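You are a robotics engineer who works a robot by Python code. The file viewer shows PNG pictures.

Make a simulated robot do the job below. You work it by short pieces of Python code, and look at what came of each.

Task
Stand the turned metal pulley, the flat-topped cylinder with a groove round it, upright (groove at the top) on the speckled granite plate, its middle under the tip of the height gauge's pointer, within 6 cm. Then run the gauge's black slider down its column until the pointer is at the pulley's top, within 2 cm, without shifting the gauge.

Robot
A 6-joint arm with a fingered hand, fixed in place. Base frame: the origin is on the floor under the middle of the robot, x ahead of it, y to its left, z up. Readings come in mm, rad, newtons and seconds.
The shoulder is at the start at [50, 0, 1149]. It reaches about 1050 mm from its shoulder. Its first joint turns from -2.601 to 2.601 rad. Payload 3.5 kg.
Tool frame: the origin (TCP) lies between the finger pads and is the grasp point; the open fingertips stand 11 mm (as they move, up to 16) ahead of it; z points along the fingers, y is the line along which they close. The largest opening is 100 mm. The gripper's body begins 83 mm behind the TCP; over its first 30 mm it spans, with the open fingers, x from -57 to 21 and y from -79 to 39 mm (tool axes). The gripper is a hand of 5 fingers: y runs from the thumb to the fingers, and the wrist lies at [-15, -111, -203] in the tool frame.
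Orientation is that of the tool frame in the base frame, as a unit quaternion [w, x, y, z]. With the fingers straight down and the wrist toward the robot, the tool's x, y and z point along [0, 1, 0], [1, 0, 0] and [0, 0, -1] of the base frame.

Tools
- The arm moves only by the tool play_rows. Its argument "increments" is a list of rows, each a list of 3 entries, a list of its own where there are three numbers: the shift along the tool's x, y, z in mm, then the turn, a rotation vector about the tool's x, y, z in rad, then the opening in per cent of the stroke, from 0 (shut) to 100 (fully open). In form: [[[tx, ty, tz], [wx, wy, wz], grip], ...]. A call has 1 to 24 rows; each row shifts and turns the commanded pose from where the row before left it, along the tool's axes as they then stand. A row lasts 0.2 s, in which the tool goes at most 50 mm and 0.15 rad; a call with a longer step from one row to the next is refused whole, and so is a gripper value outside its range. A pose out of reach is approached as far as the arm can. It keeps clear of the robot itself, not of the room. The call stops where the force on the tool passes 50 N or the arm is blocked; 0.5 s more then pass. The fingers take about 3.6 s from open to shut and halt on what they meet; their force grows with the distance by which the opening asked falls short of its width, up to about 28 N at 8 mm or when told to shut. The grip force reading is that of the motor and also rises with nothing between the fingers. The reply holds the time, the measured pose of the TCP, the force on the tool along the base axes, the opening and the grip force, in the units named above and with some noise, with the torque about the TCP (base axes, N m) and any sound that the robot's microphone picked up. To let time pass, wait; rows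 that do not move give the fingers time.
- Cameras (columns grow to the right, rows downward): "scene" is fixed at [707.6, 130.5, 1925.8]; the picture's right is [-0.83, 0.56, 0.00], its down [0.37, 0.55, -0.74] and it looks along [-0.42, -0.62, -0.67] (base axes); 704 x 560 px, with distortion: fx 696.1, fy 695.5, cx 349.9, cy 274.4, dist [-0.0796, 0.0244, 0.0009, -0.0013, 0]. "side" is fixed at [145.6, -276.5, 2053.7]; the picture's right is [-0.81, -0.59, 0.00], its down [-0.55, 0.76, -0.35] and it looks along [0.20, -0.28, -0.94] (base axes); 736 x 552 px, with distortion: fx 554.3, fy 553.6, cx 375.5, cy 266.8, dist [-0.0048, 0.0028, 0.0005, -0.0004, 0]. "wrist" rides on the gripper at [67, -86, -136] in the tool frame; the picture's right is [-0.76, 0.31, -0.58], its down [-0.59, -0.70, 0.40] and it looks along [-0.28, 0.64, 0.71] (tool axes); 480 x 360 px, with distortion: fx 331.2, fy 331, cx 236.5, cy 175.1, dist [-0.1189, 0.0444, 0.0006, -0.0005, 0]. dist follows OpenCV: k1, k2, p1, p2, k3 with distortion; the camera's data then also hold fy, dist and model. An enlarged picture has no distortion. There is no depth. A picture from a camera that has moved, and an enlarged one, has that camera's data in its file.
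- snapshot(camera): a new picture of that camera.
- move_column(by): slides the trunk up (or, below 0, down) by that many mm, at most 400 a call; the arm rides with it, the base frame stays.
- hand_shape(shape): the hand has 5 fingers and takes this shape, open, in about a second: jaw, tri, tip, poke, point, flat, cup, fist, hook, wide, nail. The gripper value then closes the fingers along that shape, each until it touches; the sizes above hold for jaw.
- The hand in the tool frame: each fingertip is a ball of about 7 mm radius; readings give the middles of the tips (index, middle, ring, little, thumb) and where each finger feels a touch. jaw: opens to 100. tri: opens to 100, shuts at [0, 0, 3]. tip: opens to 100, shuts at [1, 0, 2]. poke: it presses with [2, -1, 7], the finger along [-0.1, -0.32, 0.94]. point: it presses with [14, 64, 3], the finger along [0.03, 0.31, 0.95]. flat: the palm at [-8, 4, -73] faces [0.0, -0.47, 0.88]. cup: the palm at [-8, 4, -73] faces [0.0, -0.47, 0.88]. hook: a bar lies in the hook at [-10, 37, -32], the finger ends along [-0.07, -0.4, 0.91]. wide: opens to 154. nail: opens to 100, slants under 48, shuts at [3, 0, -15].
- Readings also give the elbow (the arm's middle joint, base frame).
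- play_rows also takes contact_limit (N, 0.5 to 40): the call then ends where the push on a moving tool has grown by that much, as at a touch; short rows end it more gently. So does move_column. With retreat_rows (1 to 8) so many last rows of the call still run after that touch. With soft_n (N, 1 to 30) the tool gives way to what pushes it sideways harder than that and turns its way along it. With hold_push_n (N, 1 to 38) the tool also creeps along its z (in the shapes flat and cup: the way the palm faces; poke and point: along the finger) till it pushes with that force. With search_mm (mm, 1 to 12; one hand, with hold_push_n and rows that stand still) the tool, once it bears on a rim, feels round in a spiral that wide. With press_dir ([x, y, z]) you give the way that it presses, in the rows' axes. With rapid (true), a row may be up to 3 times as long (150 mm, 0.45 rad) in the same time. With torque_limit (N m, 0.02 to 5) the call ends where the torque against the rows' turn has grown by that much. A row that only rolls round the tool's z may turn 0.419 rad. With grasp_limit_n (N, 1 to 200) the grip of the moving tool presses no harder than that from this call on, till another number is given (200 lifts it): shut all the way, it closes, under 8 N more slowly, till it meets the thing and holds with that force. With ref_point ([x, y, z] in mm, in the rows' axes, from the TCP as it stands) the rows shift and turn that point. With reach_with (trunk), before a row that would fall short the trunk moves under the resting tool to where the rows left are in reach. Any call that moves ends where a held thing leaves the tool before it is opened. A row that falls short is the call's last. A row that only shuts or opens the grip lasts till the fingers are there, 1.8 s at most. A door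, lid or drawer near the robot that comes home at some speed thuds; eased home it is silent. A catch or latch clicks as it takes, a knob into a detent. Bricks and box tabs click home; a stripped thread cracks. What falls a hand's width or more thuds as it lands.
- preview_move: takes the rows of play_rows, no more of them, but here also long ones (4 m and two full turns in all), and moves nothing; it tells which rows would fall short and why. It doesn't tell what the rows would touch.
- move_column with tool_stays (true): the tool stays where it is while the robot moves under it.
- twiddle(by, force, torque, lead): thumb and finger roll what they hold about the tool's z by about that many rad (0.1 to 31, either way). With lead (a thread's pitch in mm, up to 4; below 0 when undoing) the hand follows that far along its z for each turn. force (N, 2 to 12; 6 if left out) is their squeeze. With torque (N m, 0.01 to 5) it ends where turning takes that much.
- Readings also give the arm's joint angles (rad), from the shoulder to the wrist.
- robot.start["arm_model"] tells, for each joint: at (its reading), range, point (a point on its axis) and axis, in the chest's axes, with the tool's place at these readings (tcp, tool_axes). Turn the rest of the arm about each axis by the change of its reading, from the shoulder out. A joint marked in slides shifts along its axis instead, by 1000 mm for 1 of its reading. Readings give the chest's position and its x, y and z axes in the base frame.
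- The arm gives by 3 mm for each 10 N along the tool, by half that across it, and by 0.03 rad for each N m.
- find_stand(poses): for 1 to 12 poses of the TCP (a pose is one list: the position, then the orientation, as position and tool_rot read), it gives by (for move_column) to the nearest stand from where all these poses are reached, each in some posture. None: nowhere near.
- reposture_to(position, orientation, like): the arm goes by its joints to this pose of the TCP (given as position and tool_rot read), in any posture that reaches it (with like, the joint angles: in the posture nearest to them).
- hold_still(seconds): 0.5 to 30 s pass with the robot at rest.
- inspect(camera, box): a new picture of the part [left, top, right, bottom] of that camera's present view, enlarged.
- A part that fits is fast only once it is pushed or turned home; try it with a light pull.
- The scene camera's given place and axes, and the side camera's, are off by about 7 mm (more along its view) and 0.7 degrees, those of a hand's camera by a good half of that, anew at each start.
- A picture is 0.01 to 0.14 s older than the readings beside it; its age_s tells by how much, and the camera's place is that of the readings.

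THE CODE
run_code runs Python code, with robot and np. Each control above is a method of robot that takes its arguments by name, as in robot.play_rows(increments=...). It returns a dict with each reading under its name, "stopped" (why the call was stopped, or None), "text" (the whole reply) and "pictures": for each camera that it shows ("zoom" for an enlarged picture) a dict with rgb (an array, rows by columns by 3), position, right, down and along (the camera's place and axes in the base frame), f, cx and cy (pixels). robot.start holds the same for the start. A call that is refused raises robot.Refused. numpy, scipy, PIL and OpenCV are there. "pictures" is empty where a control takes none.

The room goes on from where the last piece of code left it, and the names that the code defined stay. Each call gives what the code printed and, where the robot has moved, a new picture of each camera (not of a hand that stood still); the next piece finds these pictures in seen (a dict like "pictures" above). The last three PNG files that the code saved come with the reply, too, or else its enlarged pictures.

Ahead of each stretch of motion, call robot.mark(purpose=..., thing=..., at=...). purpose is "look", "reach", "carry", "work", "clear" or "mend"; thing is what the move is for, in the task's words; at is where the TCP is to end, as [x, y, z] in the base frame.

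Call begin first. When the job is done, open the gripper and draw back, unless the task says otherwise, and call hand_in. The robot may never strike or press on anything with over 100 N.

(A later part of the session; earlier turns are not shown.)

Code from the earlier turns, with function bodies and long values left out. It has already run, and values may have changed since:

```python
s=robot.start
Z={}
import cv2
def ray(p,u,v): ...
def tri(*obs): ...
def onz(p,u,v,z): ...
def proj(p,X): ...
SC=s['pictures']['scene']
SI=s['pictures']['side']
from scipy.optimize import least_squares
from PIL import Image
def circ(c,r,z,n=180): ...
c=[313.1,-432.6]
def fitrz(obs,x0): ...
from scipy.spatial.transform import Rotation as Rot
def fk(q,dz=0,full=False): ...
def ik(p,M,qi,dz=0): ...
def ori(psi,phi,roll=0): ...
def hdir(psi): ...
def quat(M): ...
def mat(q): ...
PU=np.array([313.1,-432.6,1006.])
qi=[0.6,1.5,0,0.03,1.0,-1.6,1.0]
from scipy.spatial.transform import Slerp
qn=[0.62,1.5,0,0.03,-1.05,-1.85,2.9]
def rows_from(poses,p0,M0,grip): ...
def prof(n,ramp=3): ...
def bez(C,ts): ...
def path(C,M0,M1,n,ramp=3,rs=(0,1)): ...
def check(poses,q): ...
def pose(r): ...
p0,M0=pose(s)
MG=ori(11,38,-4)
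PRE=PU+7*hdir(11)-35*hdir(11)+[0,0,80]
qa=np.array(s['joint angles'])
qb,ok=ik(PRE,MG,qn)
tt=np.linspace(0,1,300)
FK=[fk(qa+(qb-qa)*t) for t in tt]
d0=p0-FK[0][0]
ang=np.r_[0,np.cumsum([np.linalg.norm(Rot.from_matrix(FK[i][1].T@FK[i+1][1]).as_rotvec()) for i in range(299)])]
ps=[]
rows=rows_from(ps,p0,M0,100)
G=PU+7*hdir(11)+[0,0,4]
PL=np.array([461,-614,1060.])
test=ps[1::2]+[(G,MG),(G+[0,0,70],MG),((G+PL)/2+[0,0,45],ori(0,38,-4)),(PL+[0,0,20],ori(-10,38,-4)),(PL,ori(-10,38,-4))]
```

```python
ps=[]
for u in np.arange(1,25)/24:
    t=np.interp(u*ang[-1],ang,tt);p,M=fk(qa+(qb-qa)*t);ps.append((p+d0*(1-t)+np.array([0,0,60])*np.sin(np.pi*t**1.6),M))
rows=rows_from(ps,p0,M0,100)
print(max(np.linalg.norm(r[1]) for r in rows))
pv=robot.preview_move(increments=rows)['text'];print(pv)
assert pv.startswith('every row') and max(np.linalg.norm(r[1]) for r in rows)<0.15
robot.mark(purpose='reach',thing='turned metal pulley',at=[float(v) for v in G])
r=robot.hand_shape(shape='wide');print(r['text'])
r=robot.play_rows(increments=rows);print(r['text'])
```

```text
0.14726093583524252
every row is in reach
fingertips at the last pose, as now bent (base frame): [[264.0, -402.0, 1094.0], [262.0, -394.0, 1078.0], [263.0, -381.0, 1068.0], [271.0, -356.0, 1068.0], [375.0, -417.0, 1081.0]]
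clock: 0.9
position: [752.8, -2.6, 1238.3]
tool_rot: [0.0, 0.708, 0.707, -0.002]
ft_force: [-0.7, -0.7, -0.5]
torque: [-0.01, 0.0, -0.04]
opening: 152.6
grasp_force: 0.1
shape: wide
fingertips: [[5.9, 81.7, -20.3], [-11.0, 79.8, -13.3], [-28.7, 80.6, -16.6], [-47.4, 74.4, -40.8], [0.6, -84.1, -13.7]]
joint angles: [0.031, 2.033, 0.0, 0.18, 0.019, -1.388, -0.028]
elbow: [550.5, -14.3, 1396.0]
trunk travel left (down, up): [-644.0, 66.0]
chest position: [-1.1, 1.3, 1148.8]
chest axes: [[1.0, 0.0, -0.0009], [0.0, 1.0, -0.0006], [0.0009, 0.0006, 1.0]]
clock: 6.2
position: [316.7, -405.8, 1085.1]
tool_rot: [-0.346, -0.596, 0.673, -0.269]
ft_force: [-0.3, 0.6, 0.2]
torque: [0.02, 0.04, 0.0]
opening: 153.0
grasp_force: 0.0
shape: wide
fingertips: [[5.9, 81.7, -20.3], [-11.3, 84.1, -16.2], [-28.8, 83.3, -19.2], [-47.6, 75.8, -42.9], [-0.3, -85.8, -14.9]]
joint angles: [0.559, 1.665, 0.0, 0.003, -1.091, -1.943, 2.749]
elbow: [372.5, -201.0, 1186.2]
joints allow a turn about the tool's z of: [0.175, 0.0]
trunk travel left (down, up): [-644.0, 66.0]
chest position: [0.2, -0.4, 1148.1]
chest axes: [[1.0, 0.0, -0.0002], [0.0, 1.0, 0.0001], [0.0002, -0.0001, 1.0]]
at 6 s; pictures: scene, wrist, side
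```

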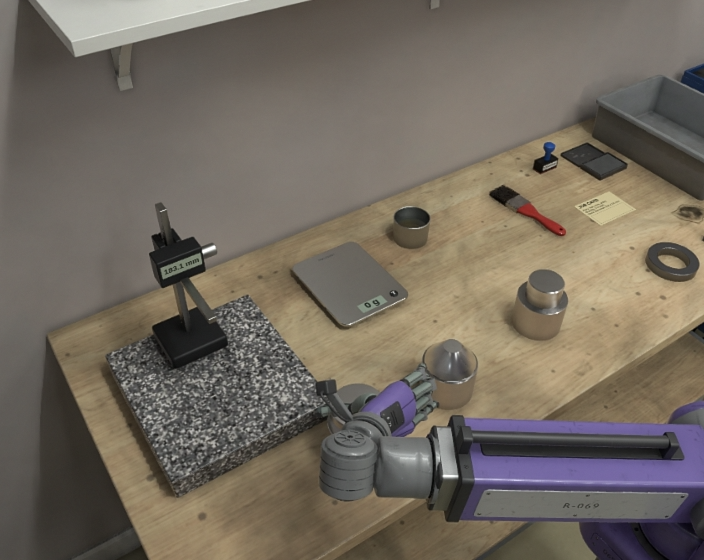

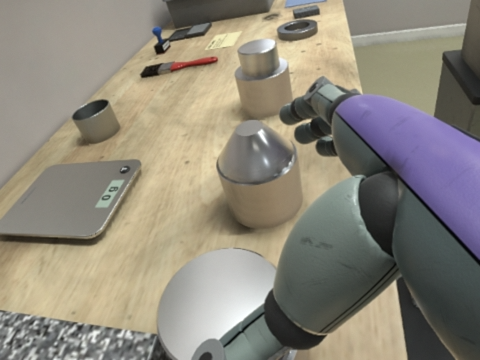

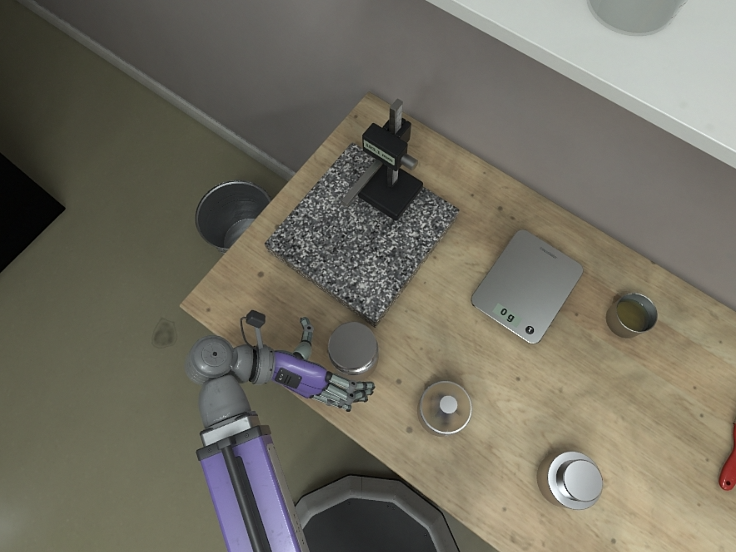

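```python
R1=r;p1,M1=pose(r);tips1=p1+np.array(r['fingertips'])@M1.T;print(tips1)
W1=seen['wrist']
Z['si_h']=robot.inspect(camera='side',box=[280,305,400,420])['pictures']['zoom']
Z['sc_h']=robot.inspect(camera='scene',box=[310,345,450,445])['pictures']['zoom']
Z['w1']=robot.inspect(camera='wrist',box=[80,110,340,360])['pictures']['zoom']
def draw(p,pts,name,curves=(),k=1):
    im=np.ascontiguousarray(p['rgb']).copy()
    if k!=1: im=cv2.resize(im,None,fx=k,fy=k,interpolation=cv2.INTER_CUBIC)
    for u,v in (proj(p,pts)+.5)*k-.5: cv2.circle(im,(int(round(u)),int(round(v))),3,(255,0,0),-1)
    for cv in curves: cv2.polylines(im,[np.round((proj(p,cv)+.5)*k-.5).astype(np.int32)],False,(0,255,0),1)
    Image.fromarray(im).save(name)
for n in ('si_h','sc_h','w1'):
    draw(Z[n],np.r_[tips1,[[106.6,-446.9,1029.6],[314.7,-508.8,962.1]]],n+'.png',[circ(c,45.5,1027)],k=2 if n=='w1' else 1)
```

```text
[[ 238.62 -381.87 1106.36]
 [ 236.52 -374.1  1090.43]
 [ 238.62 -361.11 1078.48]
 [ 250.42 -332.27 1077.92]
 [ 403.66 -406.52 1089.72]]
at 6 s; pictures: si_h.png, sc_h.png, w1.png
```

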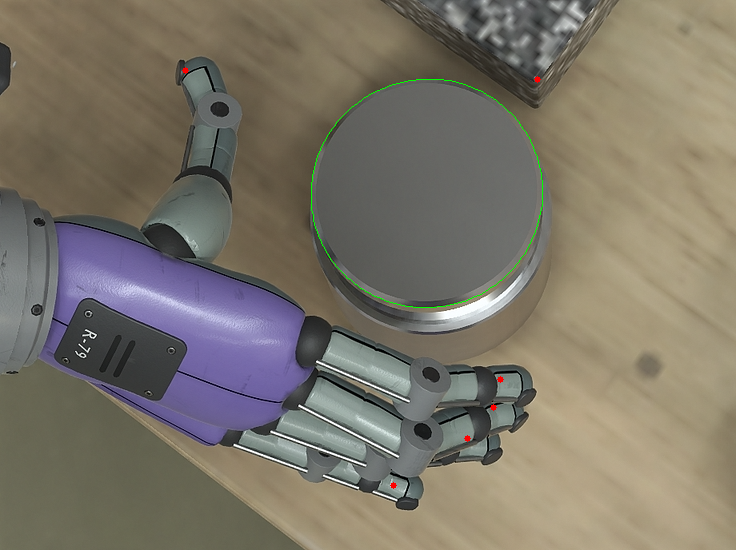

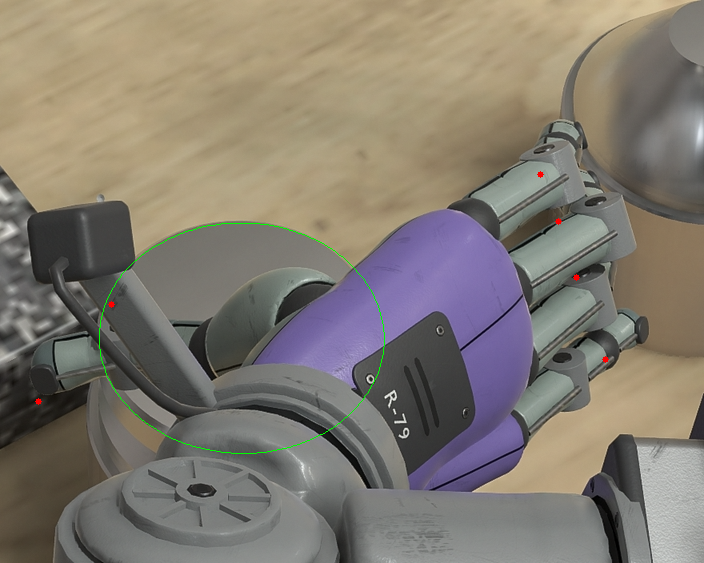

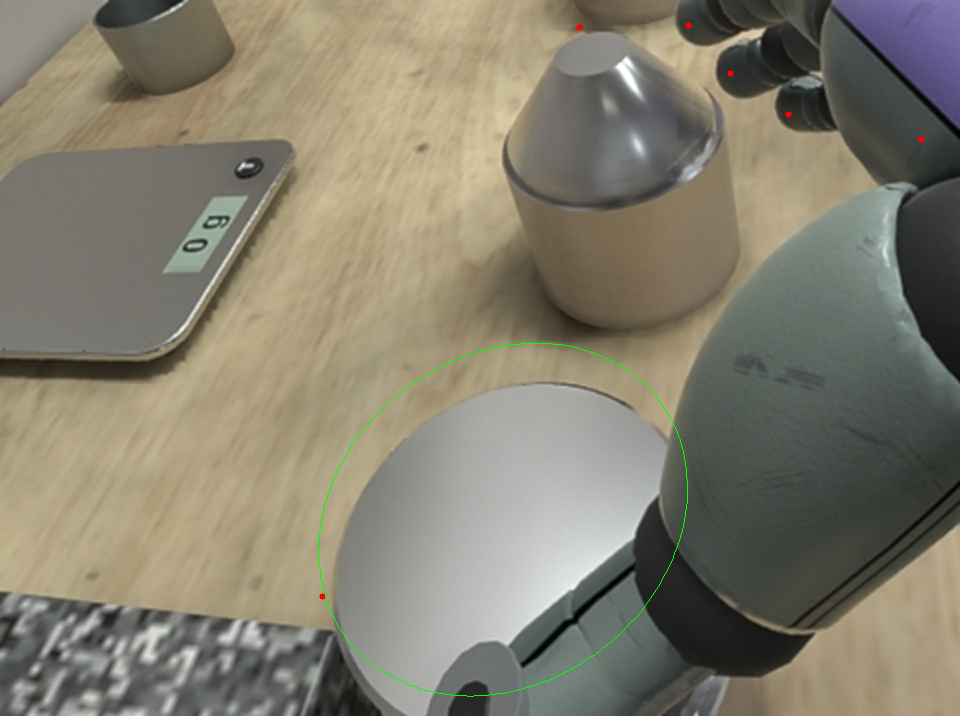

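```python
known=[(tips1[4],[('si',Z['si_h'],196,72),('sc',Z['sc_h'],47,369)]),
       (tips1[0],[('si',Z['si_h'],516,383),('sc',Z['sc_h'],557,138),('w',Z['w1'],349,11)]),
       (tips1[3],[('si',Z['si_h'],407,489),('sc',Z['sc_h'],626,327)]),
       (tips1[1],[('si',Z['si_h'],508,411),('sc',Z['sc_h'],577,187),('w',Z['w1'],370,35)]),
       (tips1[2],[('si',Z['si_h'],483,443),('w',Z['w1'],399,53)])]
for X,o in known[:4]:
    Y=tri(*[x[1:] for x in o[:2]]);print(Y[0]-X,Y[1])
free={'pulley':[('si',Z['si_p'],351,246),('sc',Z['sc_p2'],339.5,167)],
'corner':[('si',Z['si_p'],493,104),('sc',Z['sc_p2'],193,138),('w',Z['w1'],167,315)],
'k1':[('si',Z['si_p'],634,467),('sc',Z['sc_p2'],581,221)],
'k2':[('si',Z['si_p'],466,516),('sc',Z['sc_p2'],576,377)],
'coltop':[('si',Z['si_g'],389,83),('sc',Z['sc_g'],253,69)],
'tip':[('si',Z['si_s'],202.5,462.5),('sc',Z['sc_s'],447.5,512.5)],
'pb+':[('si',Z['si_g'],238,215),('sc',Z['sc_g'],110,448)],
'pb-':[('si',Z['si_g'],606,447),('sc',Z['sc_g'],475,293)],
'dTL':[('si',Z['si_g'],277,205),('sc',Z['sc_g'],253,226)],
'dTR':[('si',Z['si_g'],384,269),('sc',Z['sc_g'],355,186)],
'sF+':[('sc',Z['sc_s'],213,287),('si',Z['si_s'],276,183)],
'sF-':[('sc',Z['sc_s'],402,214),('si',Z['si_s'],420,270)],
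'sB-':[('sc',Z['sc_s'],367,174),('si',Z['si_s'],460,217)],
'sB+':[('sc',Z['sc_s'],181,242),('si',Z['si_s'],320,133)],
'cone':[('si',SI,448.5,404),('sc',Z['sc_p'],516,91),('w',Z['w1'],296,27)],
'step':[('si',SI,583,480),('sc',Z['sc_3'],389,156),('w',W1,257,46)],
'btn':[('si',SI,530,329.5),('sc',SC,393.5,292.5),('w',Z['w1'],124,83.5)]}
rim=[(Z['w1'],u/2,v/2) for u,v in [(545,382),(470,398),(408,438),(360,500),(334,580),(345,660),(620,400),(660,432)]]
def cor(p,e):
    q=dict(p);B=np.c_[p['right'],p['down'],p['along']];Bn=B@Rot.from_rotvec(e[3:]).as_matrix()
    q['position']=p['position']+B@e[:3];q['right'],q['down'],q['along']=Bn.T;return q
names=list(free);ci={'sc':0,'si':1,'w':2}
def bundle():
    X0=np.array([tri(*[o[1:] for o in free[n]])[0] for n in names])
    def res(x):
        E=x[:18].reshape(3,6);X=x[18:].reshape(-1,3);out=[]
        for k,f in enumerate((1,1,.55)): out+=list(E[k]/(f*np.array([5,5,9,.009,.009,.009])))
        for Y,o in known:
            for cn,p,u,v in o: out+=list((proj(cor(p,E[ci[cn]]),Y)[0]-[u,v])/p['f']*np.linalg.norm(Y-p['position'])/1.5)
        for Y,n in zip(X,names):
            for cn,p,u,v in free[n]: out+=list((proj(cor(p,E[ci[cn]]),Y)[0]-[u,v])/p['f']*np.linalg.norm(Y-p['position'])/1.0)
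        for p,u,v in rim:
            Y=onz(cor(p,E[2]),u,v,X[0][2]-2);out.append(np.linalg.norm((Y-X[0])[:2])-45.7)
        return out
    r=least_squares(res,np.r_[np.zeros(18),X0.ravel()],x_scale='jac')
    print('cost',r.cost,len(r.fun));return r.x[:18].reshape(3,6),dict(zip(names,r.x[18:].reshape(-1,3)))
E,X=bundle();print(E[:,:3],np.degrees(E[:,3:]))
for n in X:print(n,X[n])
```

```text
[-5.52 -1.44  9.09] [1.0, 1.0]
[-6.37 -0.93 11.84] [0.0, 0.0]
[-6.55 -0.53 10.78] [0.7, 0.7]
[-6.53 -0.63 11.58] [0.5, 0.5]
cost 8.375600908893439 126
[[-3.92  4.58  7.34]
 [-0.74  3.02  3.6 ]
 [-1.2   0.3   1.69]] [[-0.37 -0.07 -0.23]
 [ 0.19 -0.18  0.49]
 [-0.21 -0.19 -0.16]]
pulley [ 319.51 -432.02 1017.32]
corner [ 321.09 -508.62  949.6 ]
k1 [ 216.82 -443.92  901.58]
k2 [ 253.2  -397.95  901.42]
coltop [ 466.91 -775.95 1258.68]
tip [ 467.45 -616.81 1141.73]
pb+ [ 615.58 -826.42  947.65]
pb- [ 319.68 -824.45  947.14]
dTL [ 502.1  -725.92 1182.08]
dTR [ 432.76 -726.31 1182.3 ]
sF+ [ 505.94 -728.14 1191.73]
sF- [ 427.72 -728.34 1191.82]
sB- [ 428.65 -760.91 1190.81]
sB+ [ 505.84 -761.64 1190.46]
cone [ 112.34 -445.83 1017.48]
step [-147.69 -473.51 1017.06]
btn [  54.45 -688.58  921.46]
at 6 s; pictures: none, as the robot has not moved
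```

```python
def ontool(p,u,v,pp,MM,x):
    o,d=ray(p,u,v);o=MM.T@(o-pp);d=MM.T@d;return o+d*(x-o[0])/d[0]
S=cor(Z['si_h'],E[1])
for n,u,v,x in [('th tip',196,72,0),('th IP',219,110,9),('th MCP',203,183,0),('th base',172,250,0),('ix MCP',312,340,12),('ix PIP',432,373,19),('ix DIP',486,383,7),('ix tip',516,383,6)]:
    print(n,ontool(S,u,v,p1,M1,x))
W0=cor(s['pictures']['wrist'],E[2])
for n,u,v,x in [('th IP',199,341,9),('th MCP',268,313,0),('th base',385,215,0),('ix PIP',286,125,19),('ix tip',254,157,6)]:
    print('jaw',n,ontool(W0,u,v,p0,M0,x))
print(proj(W0,p0+np.array(s['fingertips'])@M0.T))
Wc=cor(W1,E[2])
for n,u,v,x in [('th IP',207,358,9),('th MCP',290,322,0),('th base',385,215,0)]:
    print('wide',n,ontool(Wc,u,v,p1,M1,x))
```

```text
th tip [  0.   -86.7  -14.33]
th IP [  9.   -64.54 -28.58]
th MCP [  0.   -46.78 -51.03]
th base [  0.   -31.16 -83.02]
ix MCP [ 12.    28.23 -77.76]
ix PIP [ 19.    64.33 -56.72]
ix DIP [  7.    75.69 -31.36]
ix tip [  6.    82.04 -20.45]
jaw th IP [  9.   -57.11 -18.3 ]
jaw th MCP [  0.   -44.07 -41.85]
jaw th base [  0.   -18.52 -85.86]
jaw ix PIP [ 19.    40.14 -43.82]
jaw ix tip [ 6.   61.71  6.74]
[[257.88 159.53]
 [274.5  176.21]
 [296.41 189.38]
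 [336.28 195.78]
 [191.09 352.93]]
wide th IP [  9.   -64.78 -31.35]
wide th MCP [  0.   -50.15 -56.42]
wide th base [  0.   -20.95 -87.67]
at 6 s; pictures: none, as the robot has not moved
```

```python
PU=np.array([319.5,-432.0,1001.]);G=PU-1*hdir(11)
ps=path([p1,[318,-418,1035],G],M1,MG,7,2)
rows=rows_from(ps,p1,M1,np.linspace(100,80,7))
r=robot.play_rows(increments=rows);print(r['text'],G,quat(MG))
Z['si_h2']=robot.inspect(camera='side',box=[280,300,400,415])['pictures']['zoom']
Z['w2']=robot.inspect(camera='wrist',box=[120,100,420,360])['pictures']['zoom']
```

```text
clock: 8.1
position: [321.2, -432.3, 1002.9]
tool_rot: [-0.346, -0.596, 0.673, -0.267]
ft_force: [1.1, -0.1, 0.7]
torque: [0.03, 0.0, -0.02]
opening: 125.7
grasp_force: 2.7
shape: wide
fingertips: [[5.8, 67.6, -6.6], [-10.9, 68.8, -3.7], [-27.2, 70.4, -6.6], [-44.1, 65.9, -28.6], [0.4, -67.7, -1.7]]
joint angles: [0.6, 1.494, 0.0, 0.019, -1.049, -1.826, 2.882]
elbow: [380.0, -224.7, 1119.8]
joints allow a turn about the tool's z of: [0.175, -0.349]
trunk travel left (down, up): [-644.0, 66.0]
chest position: [0.2, -0.4, 1148.1]
chest axes: [[1.0, 0.0, -0.0003], [0.0, 1.0, 0.0001], [0.0003, -0.0001, 1.0]] [ 319.69 -431.02 1001.  ] [-0.34778321359241393, -0.5955589542947719, 0.6731569427868563, -0.2668634457555104]
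at 8 s; pictures: scene, wrist, side, 024_zoom.png, 025_zoom.png
```

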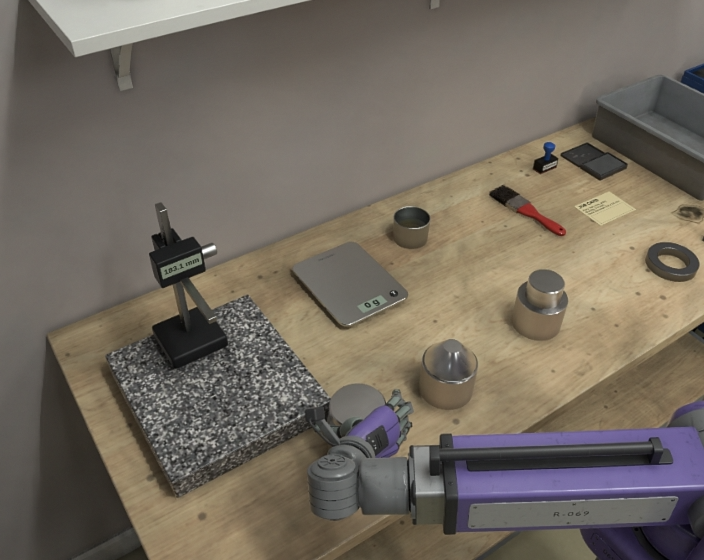

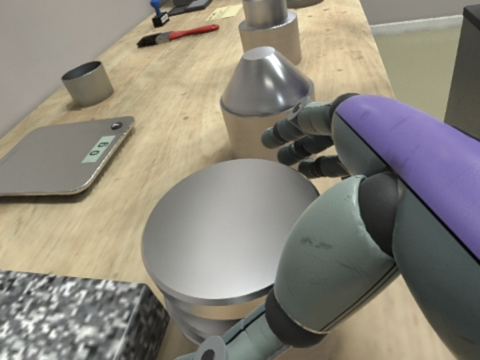

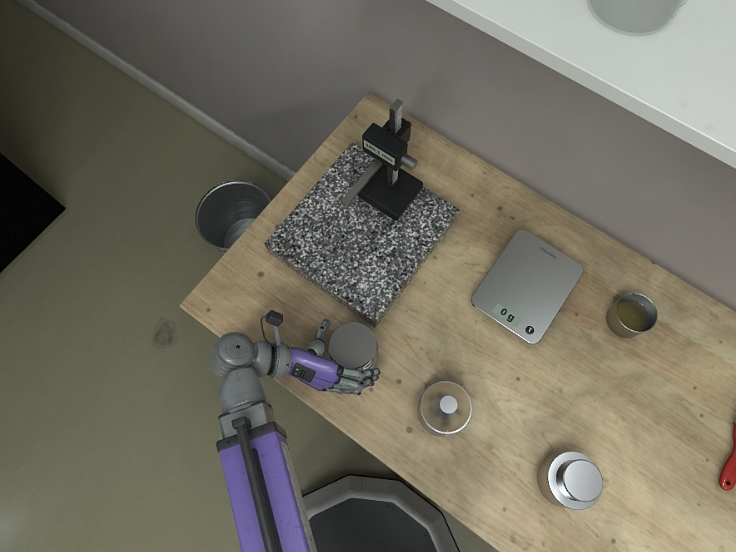

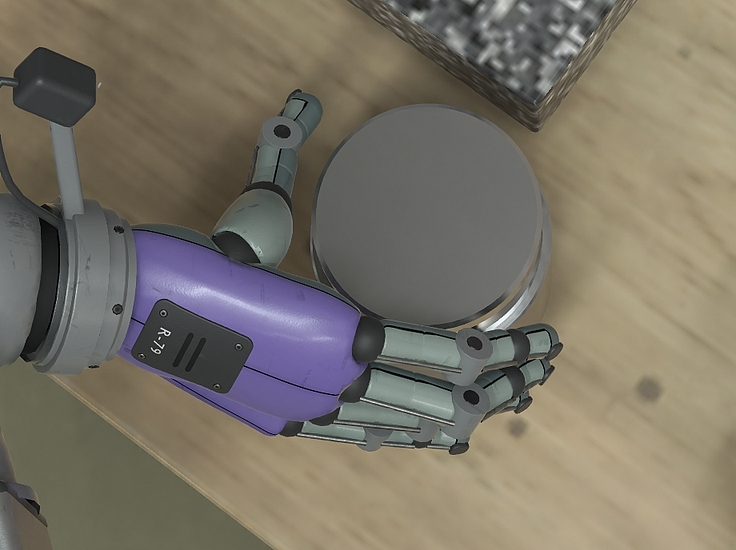

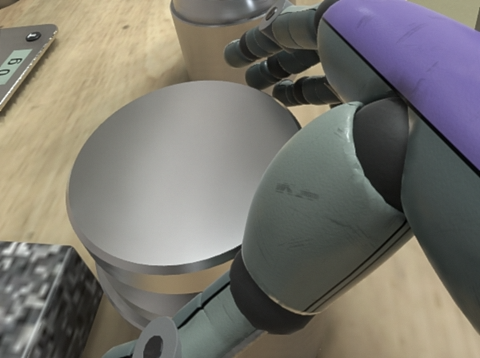

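```python
p2,M2=pose(r);CP=G+(PRE-p1);CM=MG
W=cor(Z['w2'],E[2])
pts=[(66,195),(75,158),(100,123),(150,91),(210,80),(260,90),(292,115),(80,240),(110,264),(160,275),(215,264)]
def fitc(W,pts,x0,rad=45.6):
    f=lambda x:[np.linalg.norm(onz(W,u,v,x[2])[:2]-x[:2])-rad for u,v in pts]
    q=least_squares(f,x0);return q.x,q.fun
print(fitc(W,pts,[319,-432,1015]),CP)
draw(W,p2+np.array(r['fingertips'])@M2.T,'w2.png',[circ(PU,45.6,1015.3),circ(PU,45.6,1003),circ(PU,45.6,985)],k=2)
```

```text
(array([ 320.11, -432.81, 1015.84]), array([-0.65, -0.49,  0.31,  0.74, -0.04, -0.18, -0.39, -0.1 ,  0.25,
        0.47,  0.04])) [ 321.43 -430.33 1001.9 ]
at 8 s; pictures: w2.png
```

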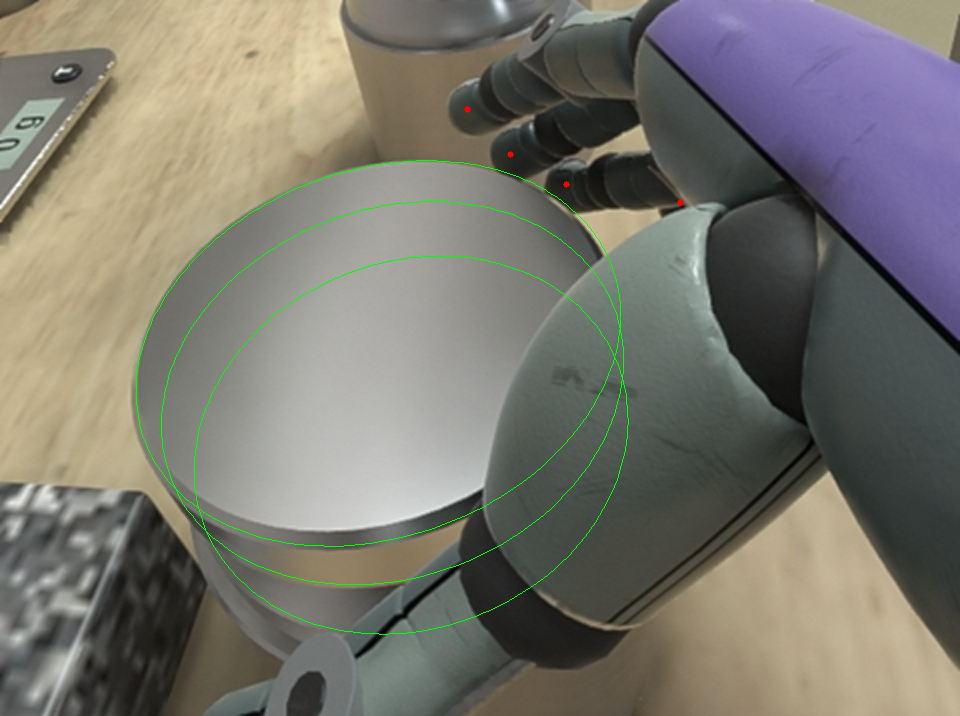

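```python
def go(ps,grip,**kw):
    global CP,CM
    r=robot.play_rows(increments=rows_from(ps,CP,CM,grip),**kw)
    if r['stopped']: CP,CM=pose(r)
    else: CP,CM=ps[-1]
    print(r['text']);return r
G=np.array([320.2,-431.2,1001.])
r=go([(G,MG),(G,MG)],[70,0])
Z['si_h2']=robot.inspect(camera='side',box=[280,300,400,415])['pictures']['zoom']
Z['w2']=robot.inspect(camera='wrist',box=[120,100,420,360])['pictures']['zoom']
```

```text
clock: 10.8
position: [320.0, -433.2, 1000.9]
tool_rot: [-0.351, -0.598, 0.671, -0.263]
ft_force: [3.7, 1.1, -0.2]
torque: [0.05, 0.38, -0.03]
opening: 79.6
grasp_force: 28.4
shape: wide
fingertips: [[6.5, 54.7, 0.0], [-10.6, 43.7, 3.0], [-26.5, 45.5, 0.9], [-43.1, 55.2, -20.9], [-1.4, -45.6, 3.1]]
touch: [[5.1, 46.0, -10.2], [-9.8, 43.0, -11.3], [-25.9, 40.8, 1.8], -, [0.7, -45.2, -8.3]]
joint angles: [0.602, 1.491, 0.0, 0.021, -1.056, -1.831, 2.876]
elbow: [378.7, -225.3, 1115.7]
joints allow a turn about the tool's z of: [0.175, -0.349]
trunk travel left (down, up): [-644.0, 66.0]
chest position: [0.4, 0.0, 1148.8]
chest axes: [[1.0, 0.0002, -0.0007], [-0.0002, 1.0, 0.0], [0.0007, 0.0, 1.0]]
at 11 s; pictures: scene, wrist, side, 028_zoom.png, 029_zoom.png
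```

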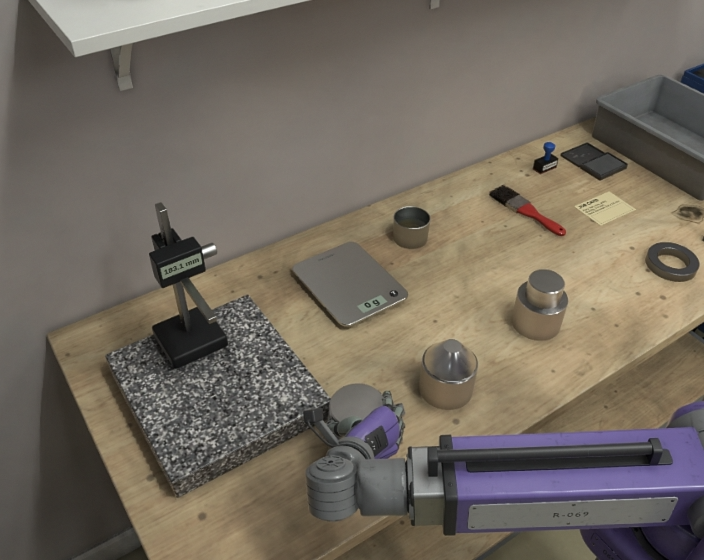

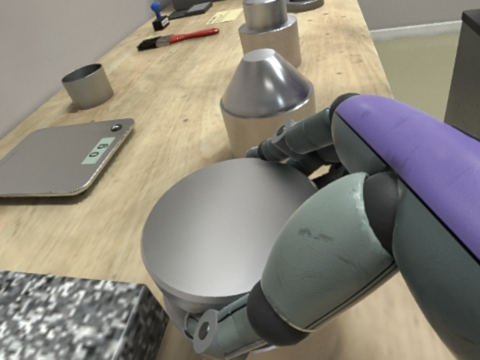

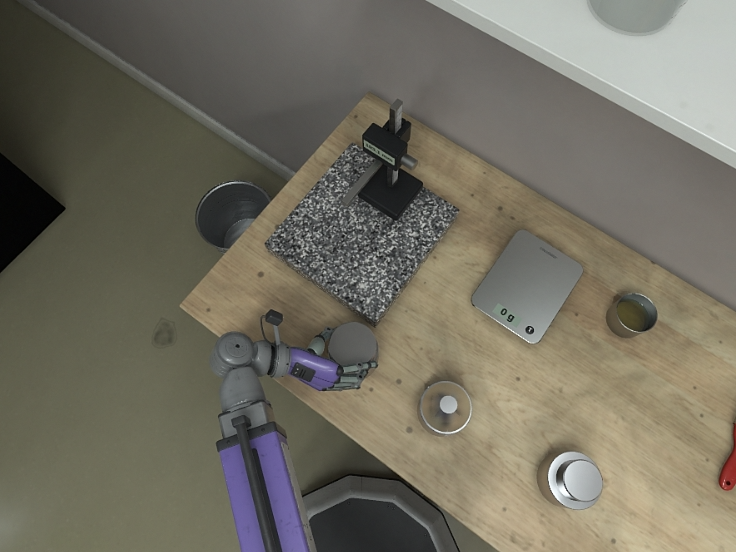

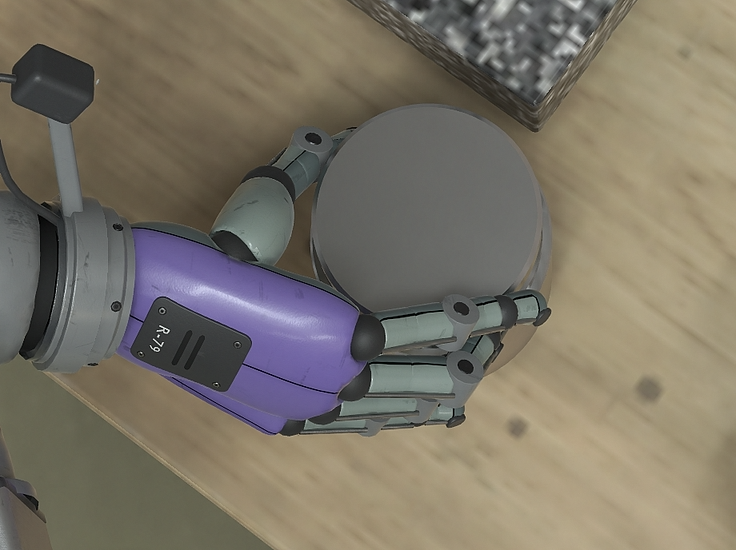

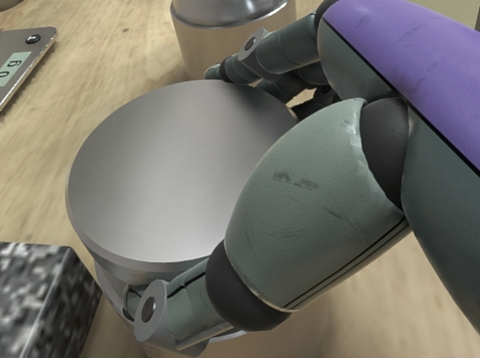

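```python
PL=np.array([467.5,-617.,1050.])
robot.mark(purpose='carry',thing='turned metal pulley',at=[float(v) for v in PL])
r=go([(G+[0,0,z],MG) for z in (3,8,14,20)],0)
Z['w3']=robot.inspect(camera='wrist',box=[120,100,420,360])['pictures']['zoom']
```

```text
clock: 12.1
position: [321.2, -434.3, 1018.5]
tool_rot: [-0.347, -0.597, 0.673, -0.265]
ft_force: [0.1, 0.0, -21.8]
torque: [-0.15, -0.03, -0.03]
opening: 76.0
grasp_force: 28.3
shape: wide
fingertips: [[7.5, 50.5, 1.0], [-13.6, 43.9, 4.3], [-29.6, 46.8, -0.1], [-44.3, 54.2, -22.0], [-9.1, -44.6, 2.9]]
touch: [[4.8, 45.8, -2.4], [-11.8, 44.6, -6.8], [-28.0, 42.9, 0.7], -, [-8.6, -44.7, -3.0]]
joint angles: [0.604, 1.525, 0.0, 0.019, -1.061, -1.841, 2.85]
elbow: [377.2, -227.2, 1131.9]
joints allow a turn about the tool's z of: [0.175, -0.175]
trunk travel left (down, up): [-644.0, 66.0]
chest position: [1.1, -2.2, 1147.2]
chest axes: [[1.0, 0.0, -0.0012], [0.0, 1.0, 0.0013], [0.0012, -0.0013, 1.0]]
at 12 s; pictures: scene, wrist, side, 032_zoom.png
```

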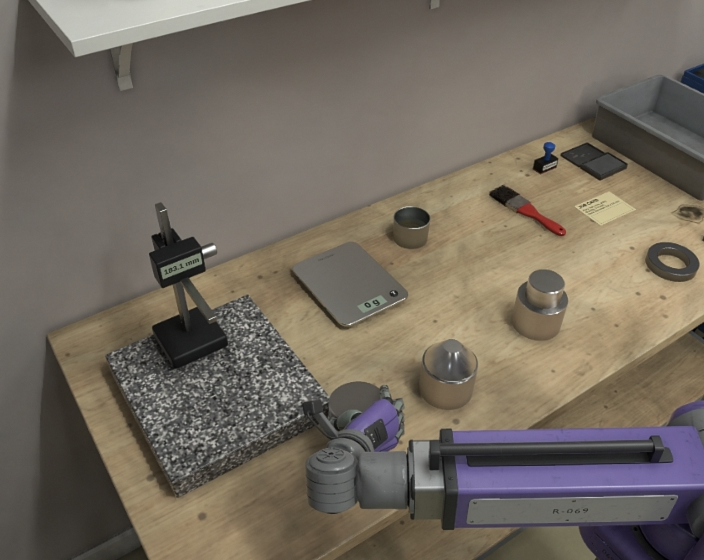

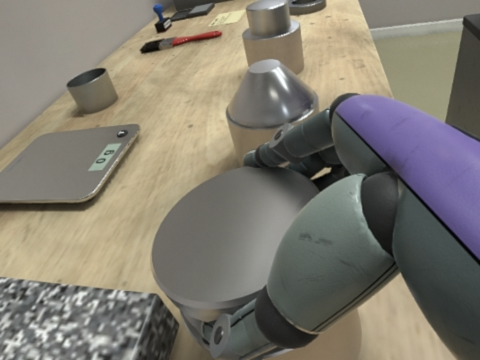

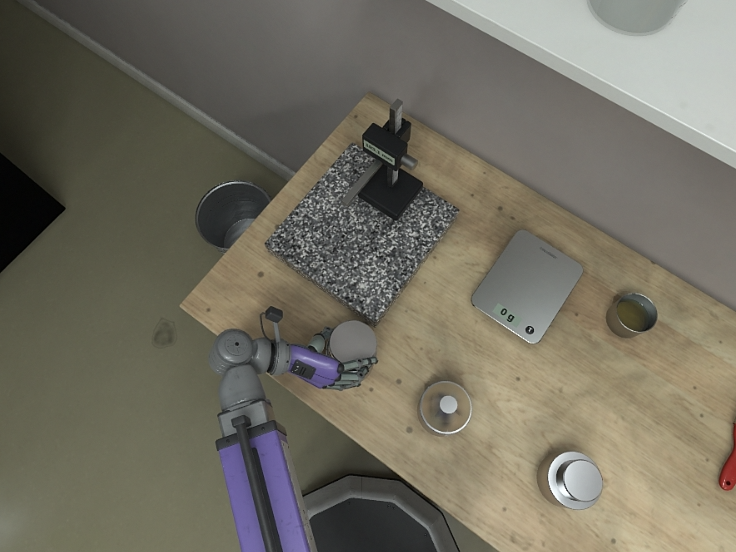

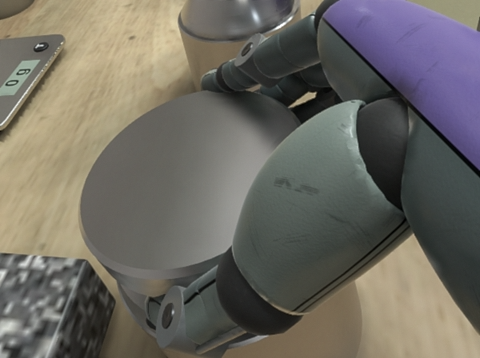

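```python
p3,M3=pose(r)
Z['si3']=robot.inspect(camera='side',box=[300,300,410,390])['pictures']['zoom']
Z['sc3']=robot.inspect(camera='scene',box=[300,370,420,470])['pictures']['zoom']
rr=robot.inspect(camera='wrist',box=[120,100,420,360]);Z['w3b']=rr['pictures']['zoom']
Image.fromarray(Z['si3']['rgb']).save('a.png');Image.fromarray(Z['sc3']['rgb']).save('b.png')
Image.fromarray(Z['w3b']['rgb']).resize((960,716),Image.BICUBIC).save('c.png')
print(rr['text'])
```

```text
1.30 times; it has an f, cx and cy of its own
at 12 s; pictures: a.png, b.png, c.png
```

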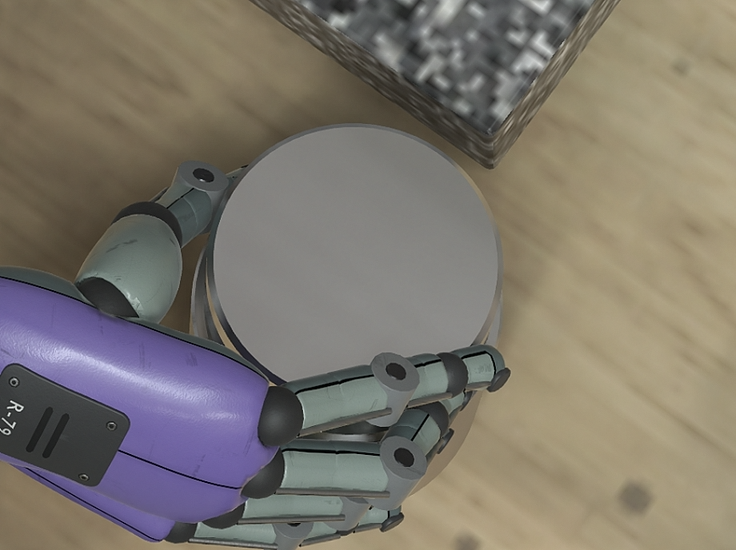

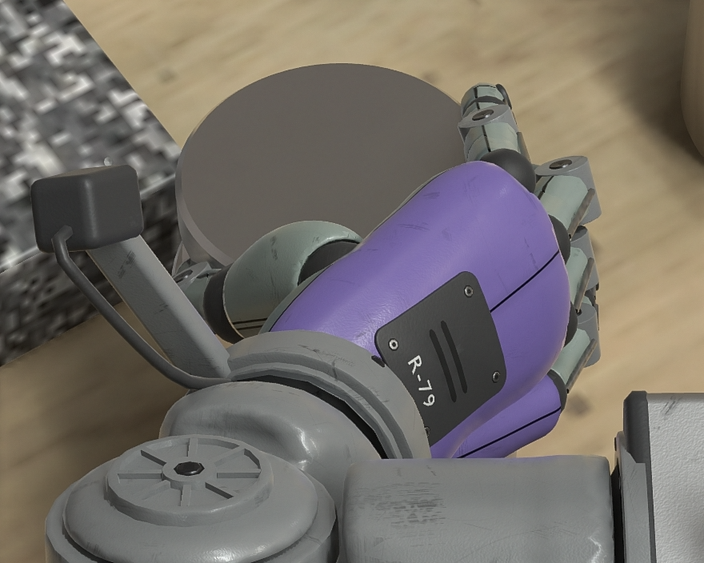

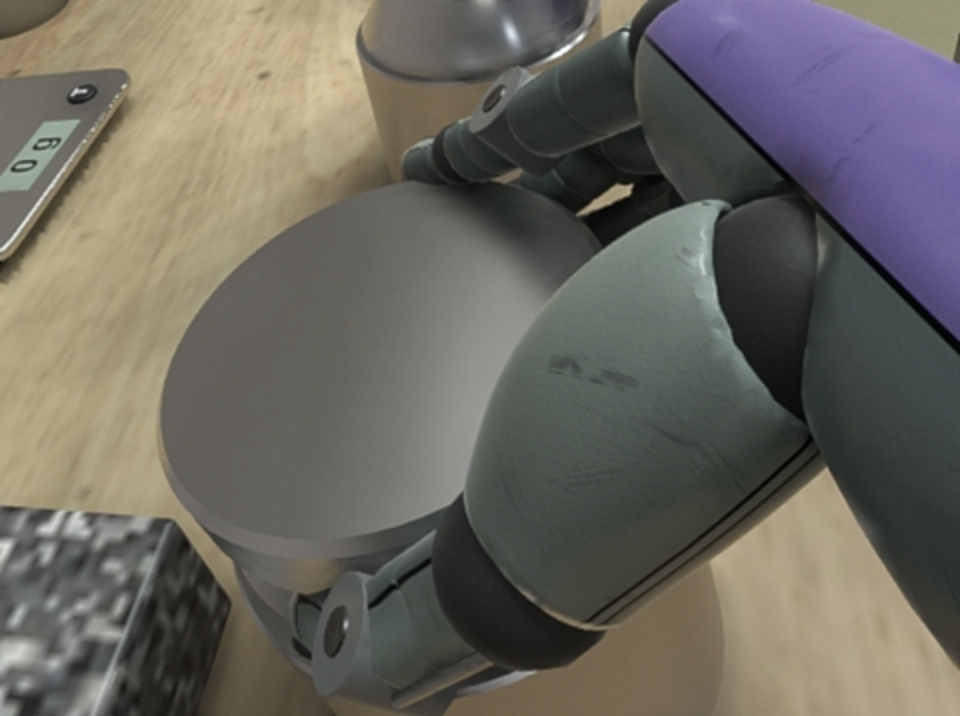

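```python
def circ3(c,n,rad,k=180):
    a=np.cross(n,[1,0,0]);a/=np.linalg.norm(a);b=np.cross(n,a);t=np.linspace(0,2*np.pi,k)
    return c+rad*(np.outer(np.cos(t),a)+np.outer(np.sin(t),b))
def nrm(x): n=np.array([x[0],x[1],1.]);return n/np.linalg.norm(n)
def fitp(obs,x0):
    def f(x):
        n=nrm(x[3:]);out=[]
        for p,dep,rad,pts in obs:
            cc=x[:3]-dep*n
            for u,v in pts:
                o,d=ray(p,u,v);Y=o+d*((cc-o)@n)/(d@n);out.append(np.linalg.norm(Y-cc)-rad)
        return out
    q=least_squares(f,x0,x_scale=[1,1,1,.02,.02]);print(np.round(q.fun,1));return q.x[:3],nrm(q.x[3:])
Wp=cor(Z['w3b'],E[2]);Sp=cor(Z['si3'],E[1]);Cp=cor(Z['sc3'],E[0])
h=lambda L:[((u+.5)/2-.5,(v+.5)/2-.5) for u,v in L]
obs=[(Wp,0,43.8,h([(162,410),(176,350),(230,274),(300,222),(400,184),(560,205),(595,240),(180,472),(230,520),(310,540),(400,527)])),
     (Sp,0,43.8,[(213,260),(355,127),(497,270),(254,167),(455,167),(245,350)]),
     (Cp,0,43.8,[(340,64),(181,180),(220,103),(440,92),(205,240)]),
     (Wp,114,49.8,h([(724,650),(712,570),(716,710)]))]
pc,pn=fitp(obs,[320,-433,1028,0,0]);print(pc,pn,np.degrees(np.arccos(pn[2])),'lowest',circ3(pc-116*pn,pn,49).min(0))
for P_,nm,k in((Wp,'a.png',2),(Sp,'b.png',1),(Cp,'c.png',1)):
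    draw(P_,pc,nm,[circ3(pc,pn,43.8),circ3(pc-43*pn,pn,49.8),circ3(pc-114*pn,pn,49.8)],k=k)
```

```text
[ 1.2  1.7  1.7  1.1  0.5  0.4  0.4  0.1 -0.1 -0.2 -0.5 -1.2 -0.6  0.5
 -1.2  0.2 -0.5 -3.4 -0.1 -1.9 -2.5  1.7 -0.2 -0.   0.7]
[ 319.87 -434.23 1029.92] [-0.02 -0.13  0.99] 7.569053853390456 lowest [ 273.6  -467.77  908.48]
at 12 s; pictures: a.png, b.png, c.png
```

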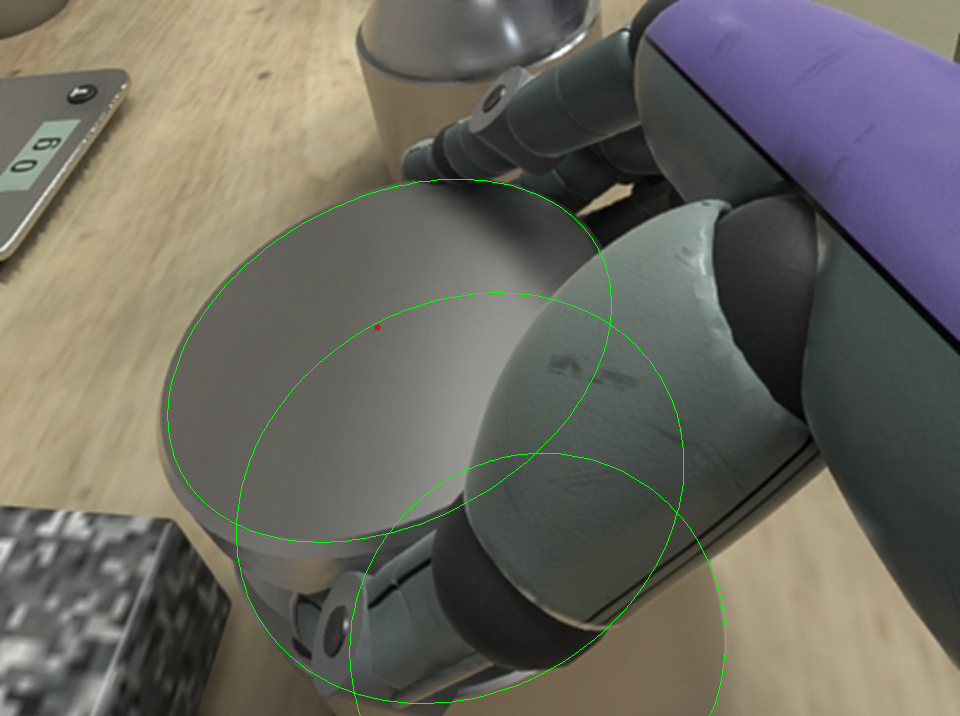

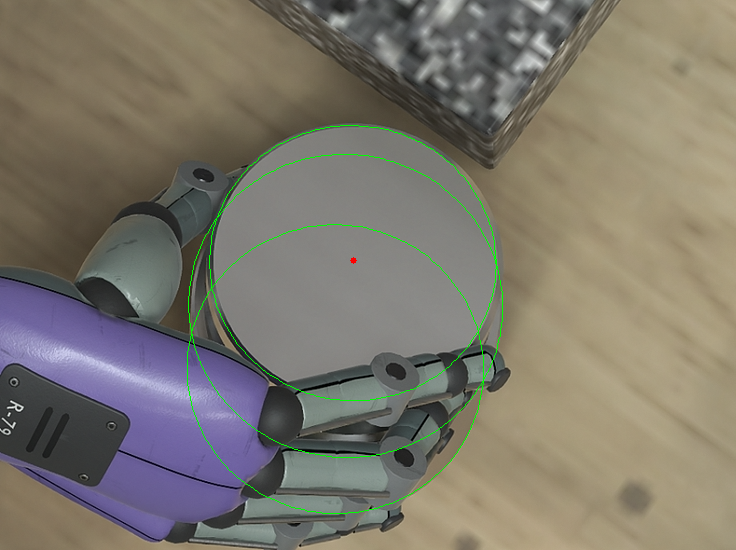

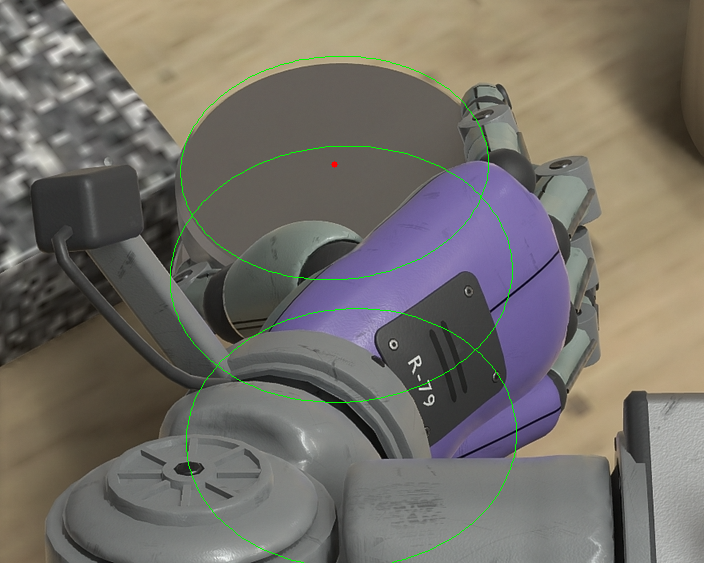

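```python
rr=robot.inspect(camera='wrist',box=[120,100,420,360]);w=rr['pictures']['zoom']
g=lambda p:cv2.cvtColor(p['rgb'],cv2.COLOR_RGB2GRAY).astype(np.float32)[80:300,60:260]
print('creep px',cv2.phaseCorrelate(g(Z['w3']),g(w)))
bot_t=M3.T@(pc-116*pn-[0,0,2]-p3);n_t=M3.T@pn;sag=p3-CP
MP=ori(-5,33,-4)
HOV=np.array([467,-618,1075.])
ps=path([CP,[320,-431,1085],[320,-431,1095],[335,-450,1092],[410,-545,1092],HOV],CM,MP,22,6,rs=(0.15,1))
for p,M in ps:
    b=circ3(p+sag+M@bot_t,M@n_t,49.8)
    d=np.linalg.norm(np.c_[np.maximum(321-b[:,0],0),np.maximum(b[:,1]+508.6,0),np.maximum(b[:,2]-950,0)],axis=1).min()
    print(np.round(p),round(d,1))
print(robot.preview_move(increments=rows_from(ps,CP,CM,0))['text'])
```

```text
creep px ((0.008012820536265508, 0.4999772349792977), 0.9967264163547092)
[ 320. -431. 1024.] 39.6
[ 320. -431. 1029.] 39.6
[ 320. -431. 1037.] 39.6
[ 320. -431. 1047.] 39.4
[ 321. -432. 1060.] 38.8
[ 323. -435. 1075.] 36.6
[ 332. -447. 1086.] 31.7
[ 343. -461. 1089.] 26.6
[ 355. -475. 1090.] 26.4
[ 366. -489. 1090.] 26.6
[ 377. -504. 1089.] 26.3
[ 389. -518. 1089.] 25.7
[ 400. -532. 1087.] 24.8
[ 411. -547. 1086.] 23.7
[ 422. -561. 1085.] 22.4
[ 434. -575. 1083.] 20.8
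[ 443. -588. 1081.] 19.2
[ 451. -598. 1079.] 17.7
[ 457. -606. 1078.] 16.3
[ 462. -612. 1076.] 15.2
[ 465. -616. 1075.] 14.4
[ 467. -618. 1075.] 14.0
every row is in reach
fingertips at the last pose, as now bent (base frame): [[417.0, -630.0, 1083.0], [422.0, -621.0, 1063.0], [417.0, -610.0, 1053.0], [407.0, -584.0, 1053.0], [510.0, -611.0, 1063.0]]
at 12 s; pictures: scene, wrist, side, 037_zoom.png
```

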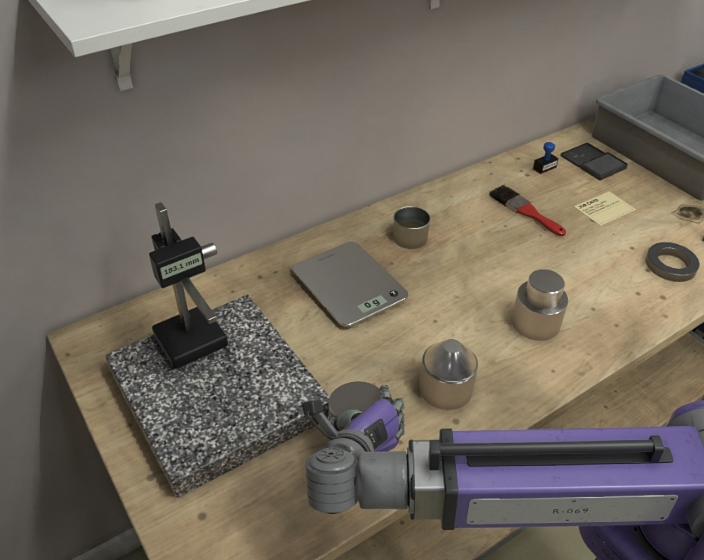

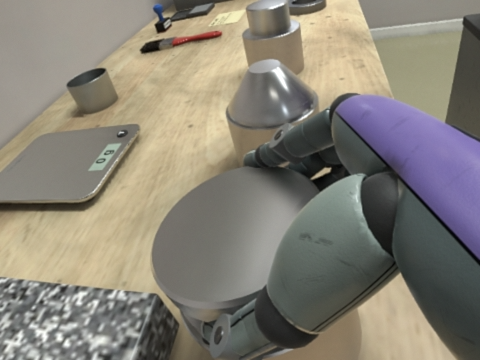

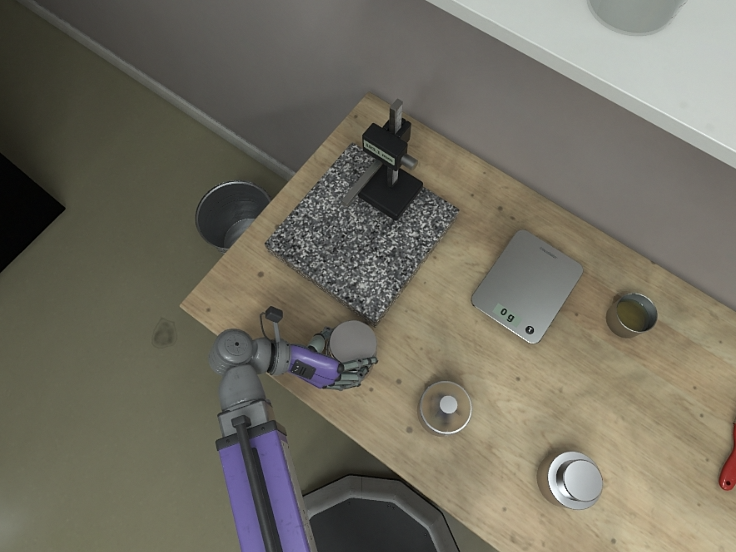

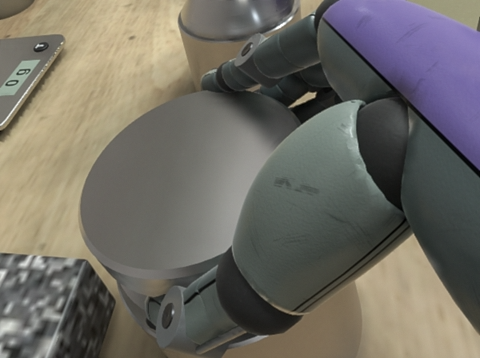

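```python
r=go(ps,0)
p4,M4=pose(r)
Z['si4']=robot.inspect(camera='side',box=[280,165,400,280])['pictures']['zoom']
Z['sc4']=robot.inspect(camera='scene',box=[160,295,300,420])['pictures']['zoom']
Z['w4']=robot.inspect(camera='wrist',box=[120,100,420,360])['pictures']['zoom']
Image.fromarray(Z['si4']['rgb']).save('a.png');Image.fromarray(Z['sc4']['rgb']).save('b.png')
Image.fromarray(Z['w4']['rgb']).resize((960,716),Image.BICUBIC).save('c.png')
```

```text
clock: 17.5
position: [466.9, -618.5, 1073.4]
tool_rot: [0.334, 0.668, -0.573, 0.337]
ft_force: [-1.1, 0.7, -21.9]
torque: [-0.15, 0.0, -0.01]
opening: 74.3
grasp_force: 28.1
shape: wide
fingertips: [[8.5, 49.8, 1.1], [-14.4, 45.6, 3.7], [-28.8, 48.4, -0.5], [-44.3, 54.2, -22.0], [-11.0, -44.4, 3.2]]
touch: [[6.5, 46.2, -0.3], [-11.4, 43.9, -5.7], [-28.6, 43.2, 1.5], -, [-9.3, -44.8, -2.4]]
joint angles: [0.696, 1.6, 0.0, 0.185, -1.155, -1.524, 2.665]
elbow: [481.4, -360.7, 1166.2]
joints allow a turn about the tool's z of: [0.524, -2.094]
trunk travel left (down, up): [-644.0, 66.0]
chest position: [1.9, -2.4, 1148.4]
chest axes: [[1.0, 0.0, -0.0016], [0.0, 1.0, 0.0018], [0.0016, -0.0018, 1.0]]
at 17 s; pictures: scene, wrist, side, a.png, b.png, c.png
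```

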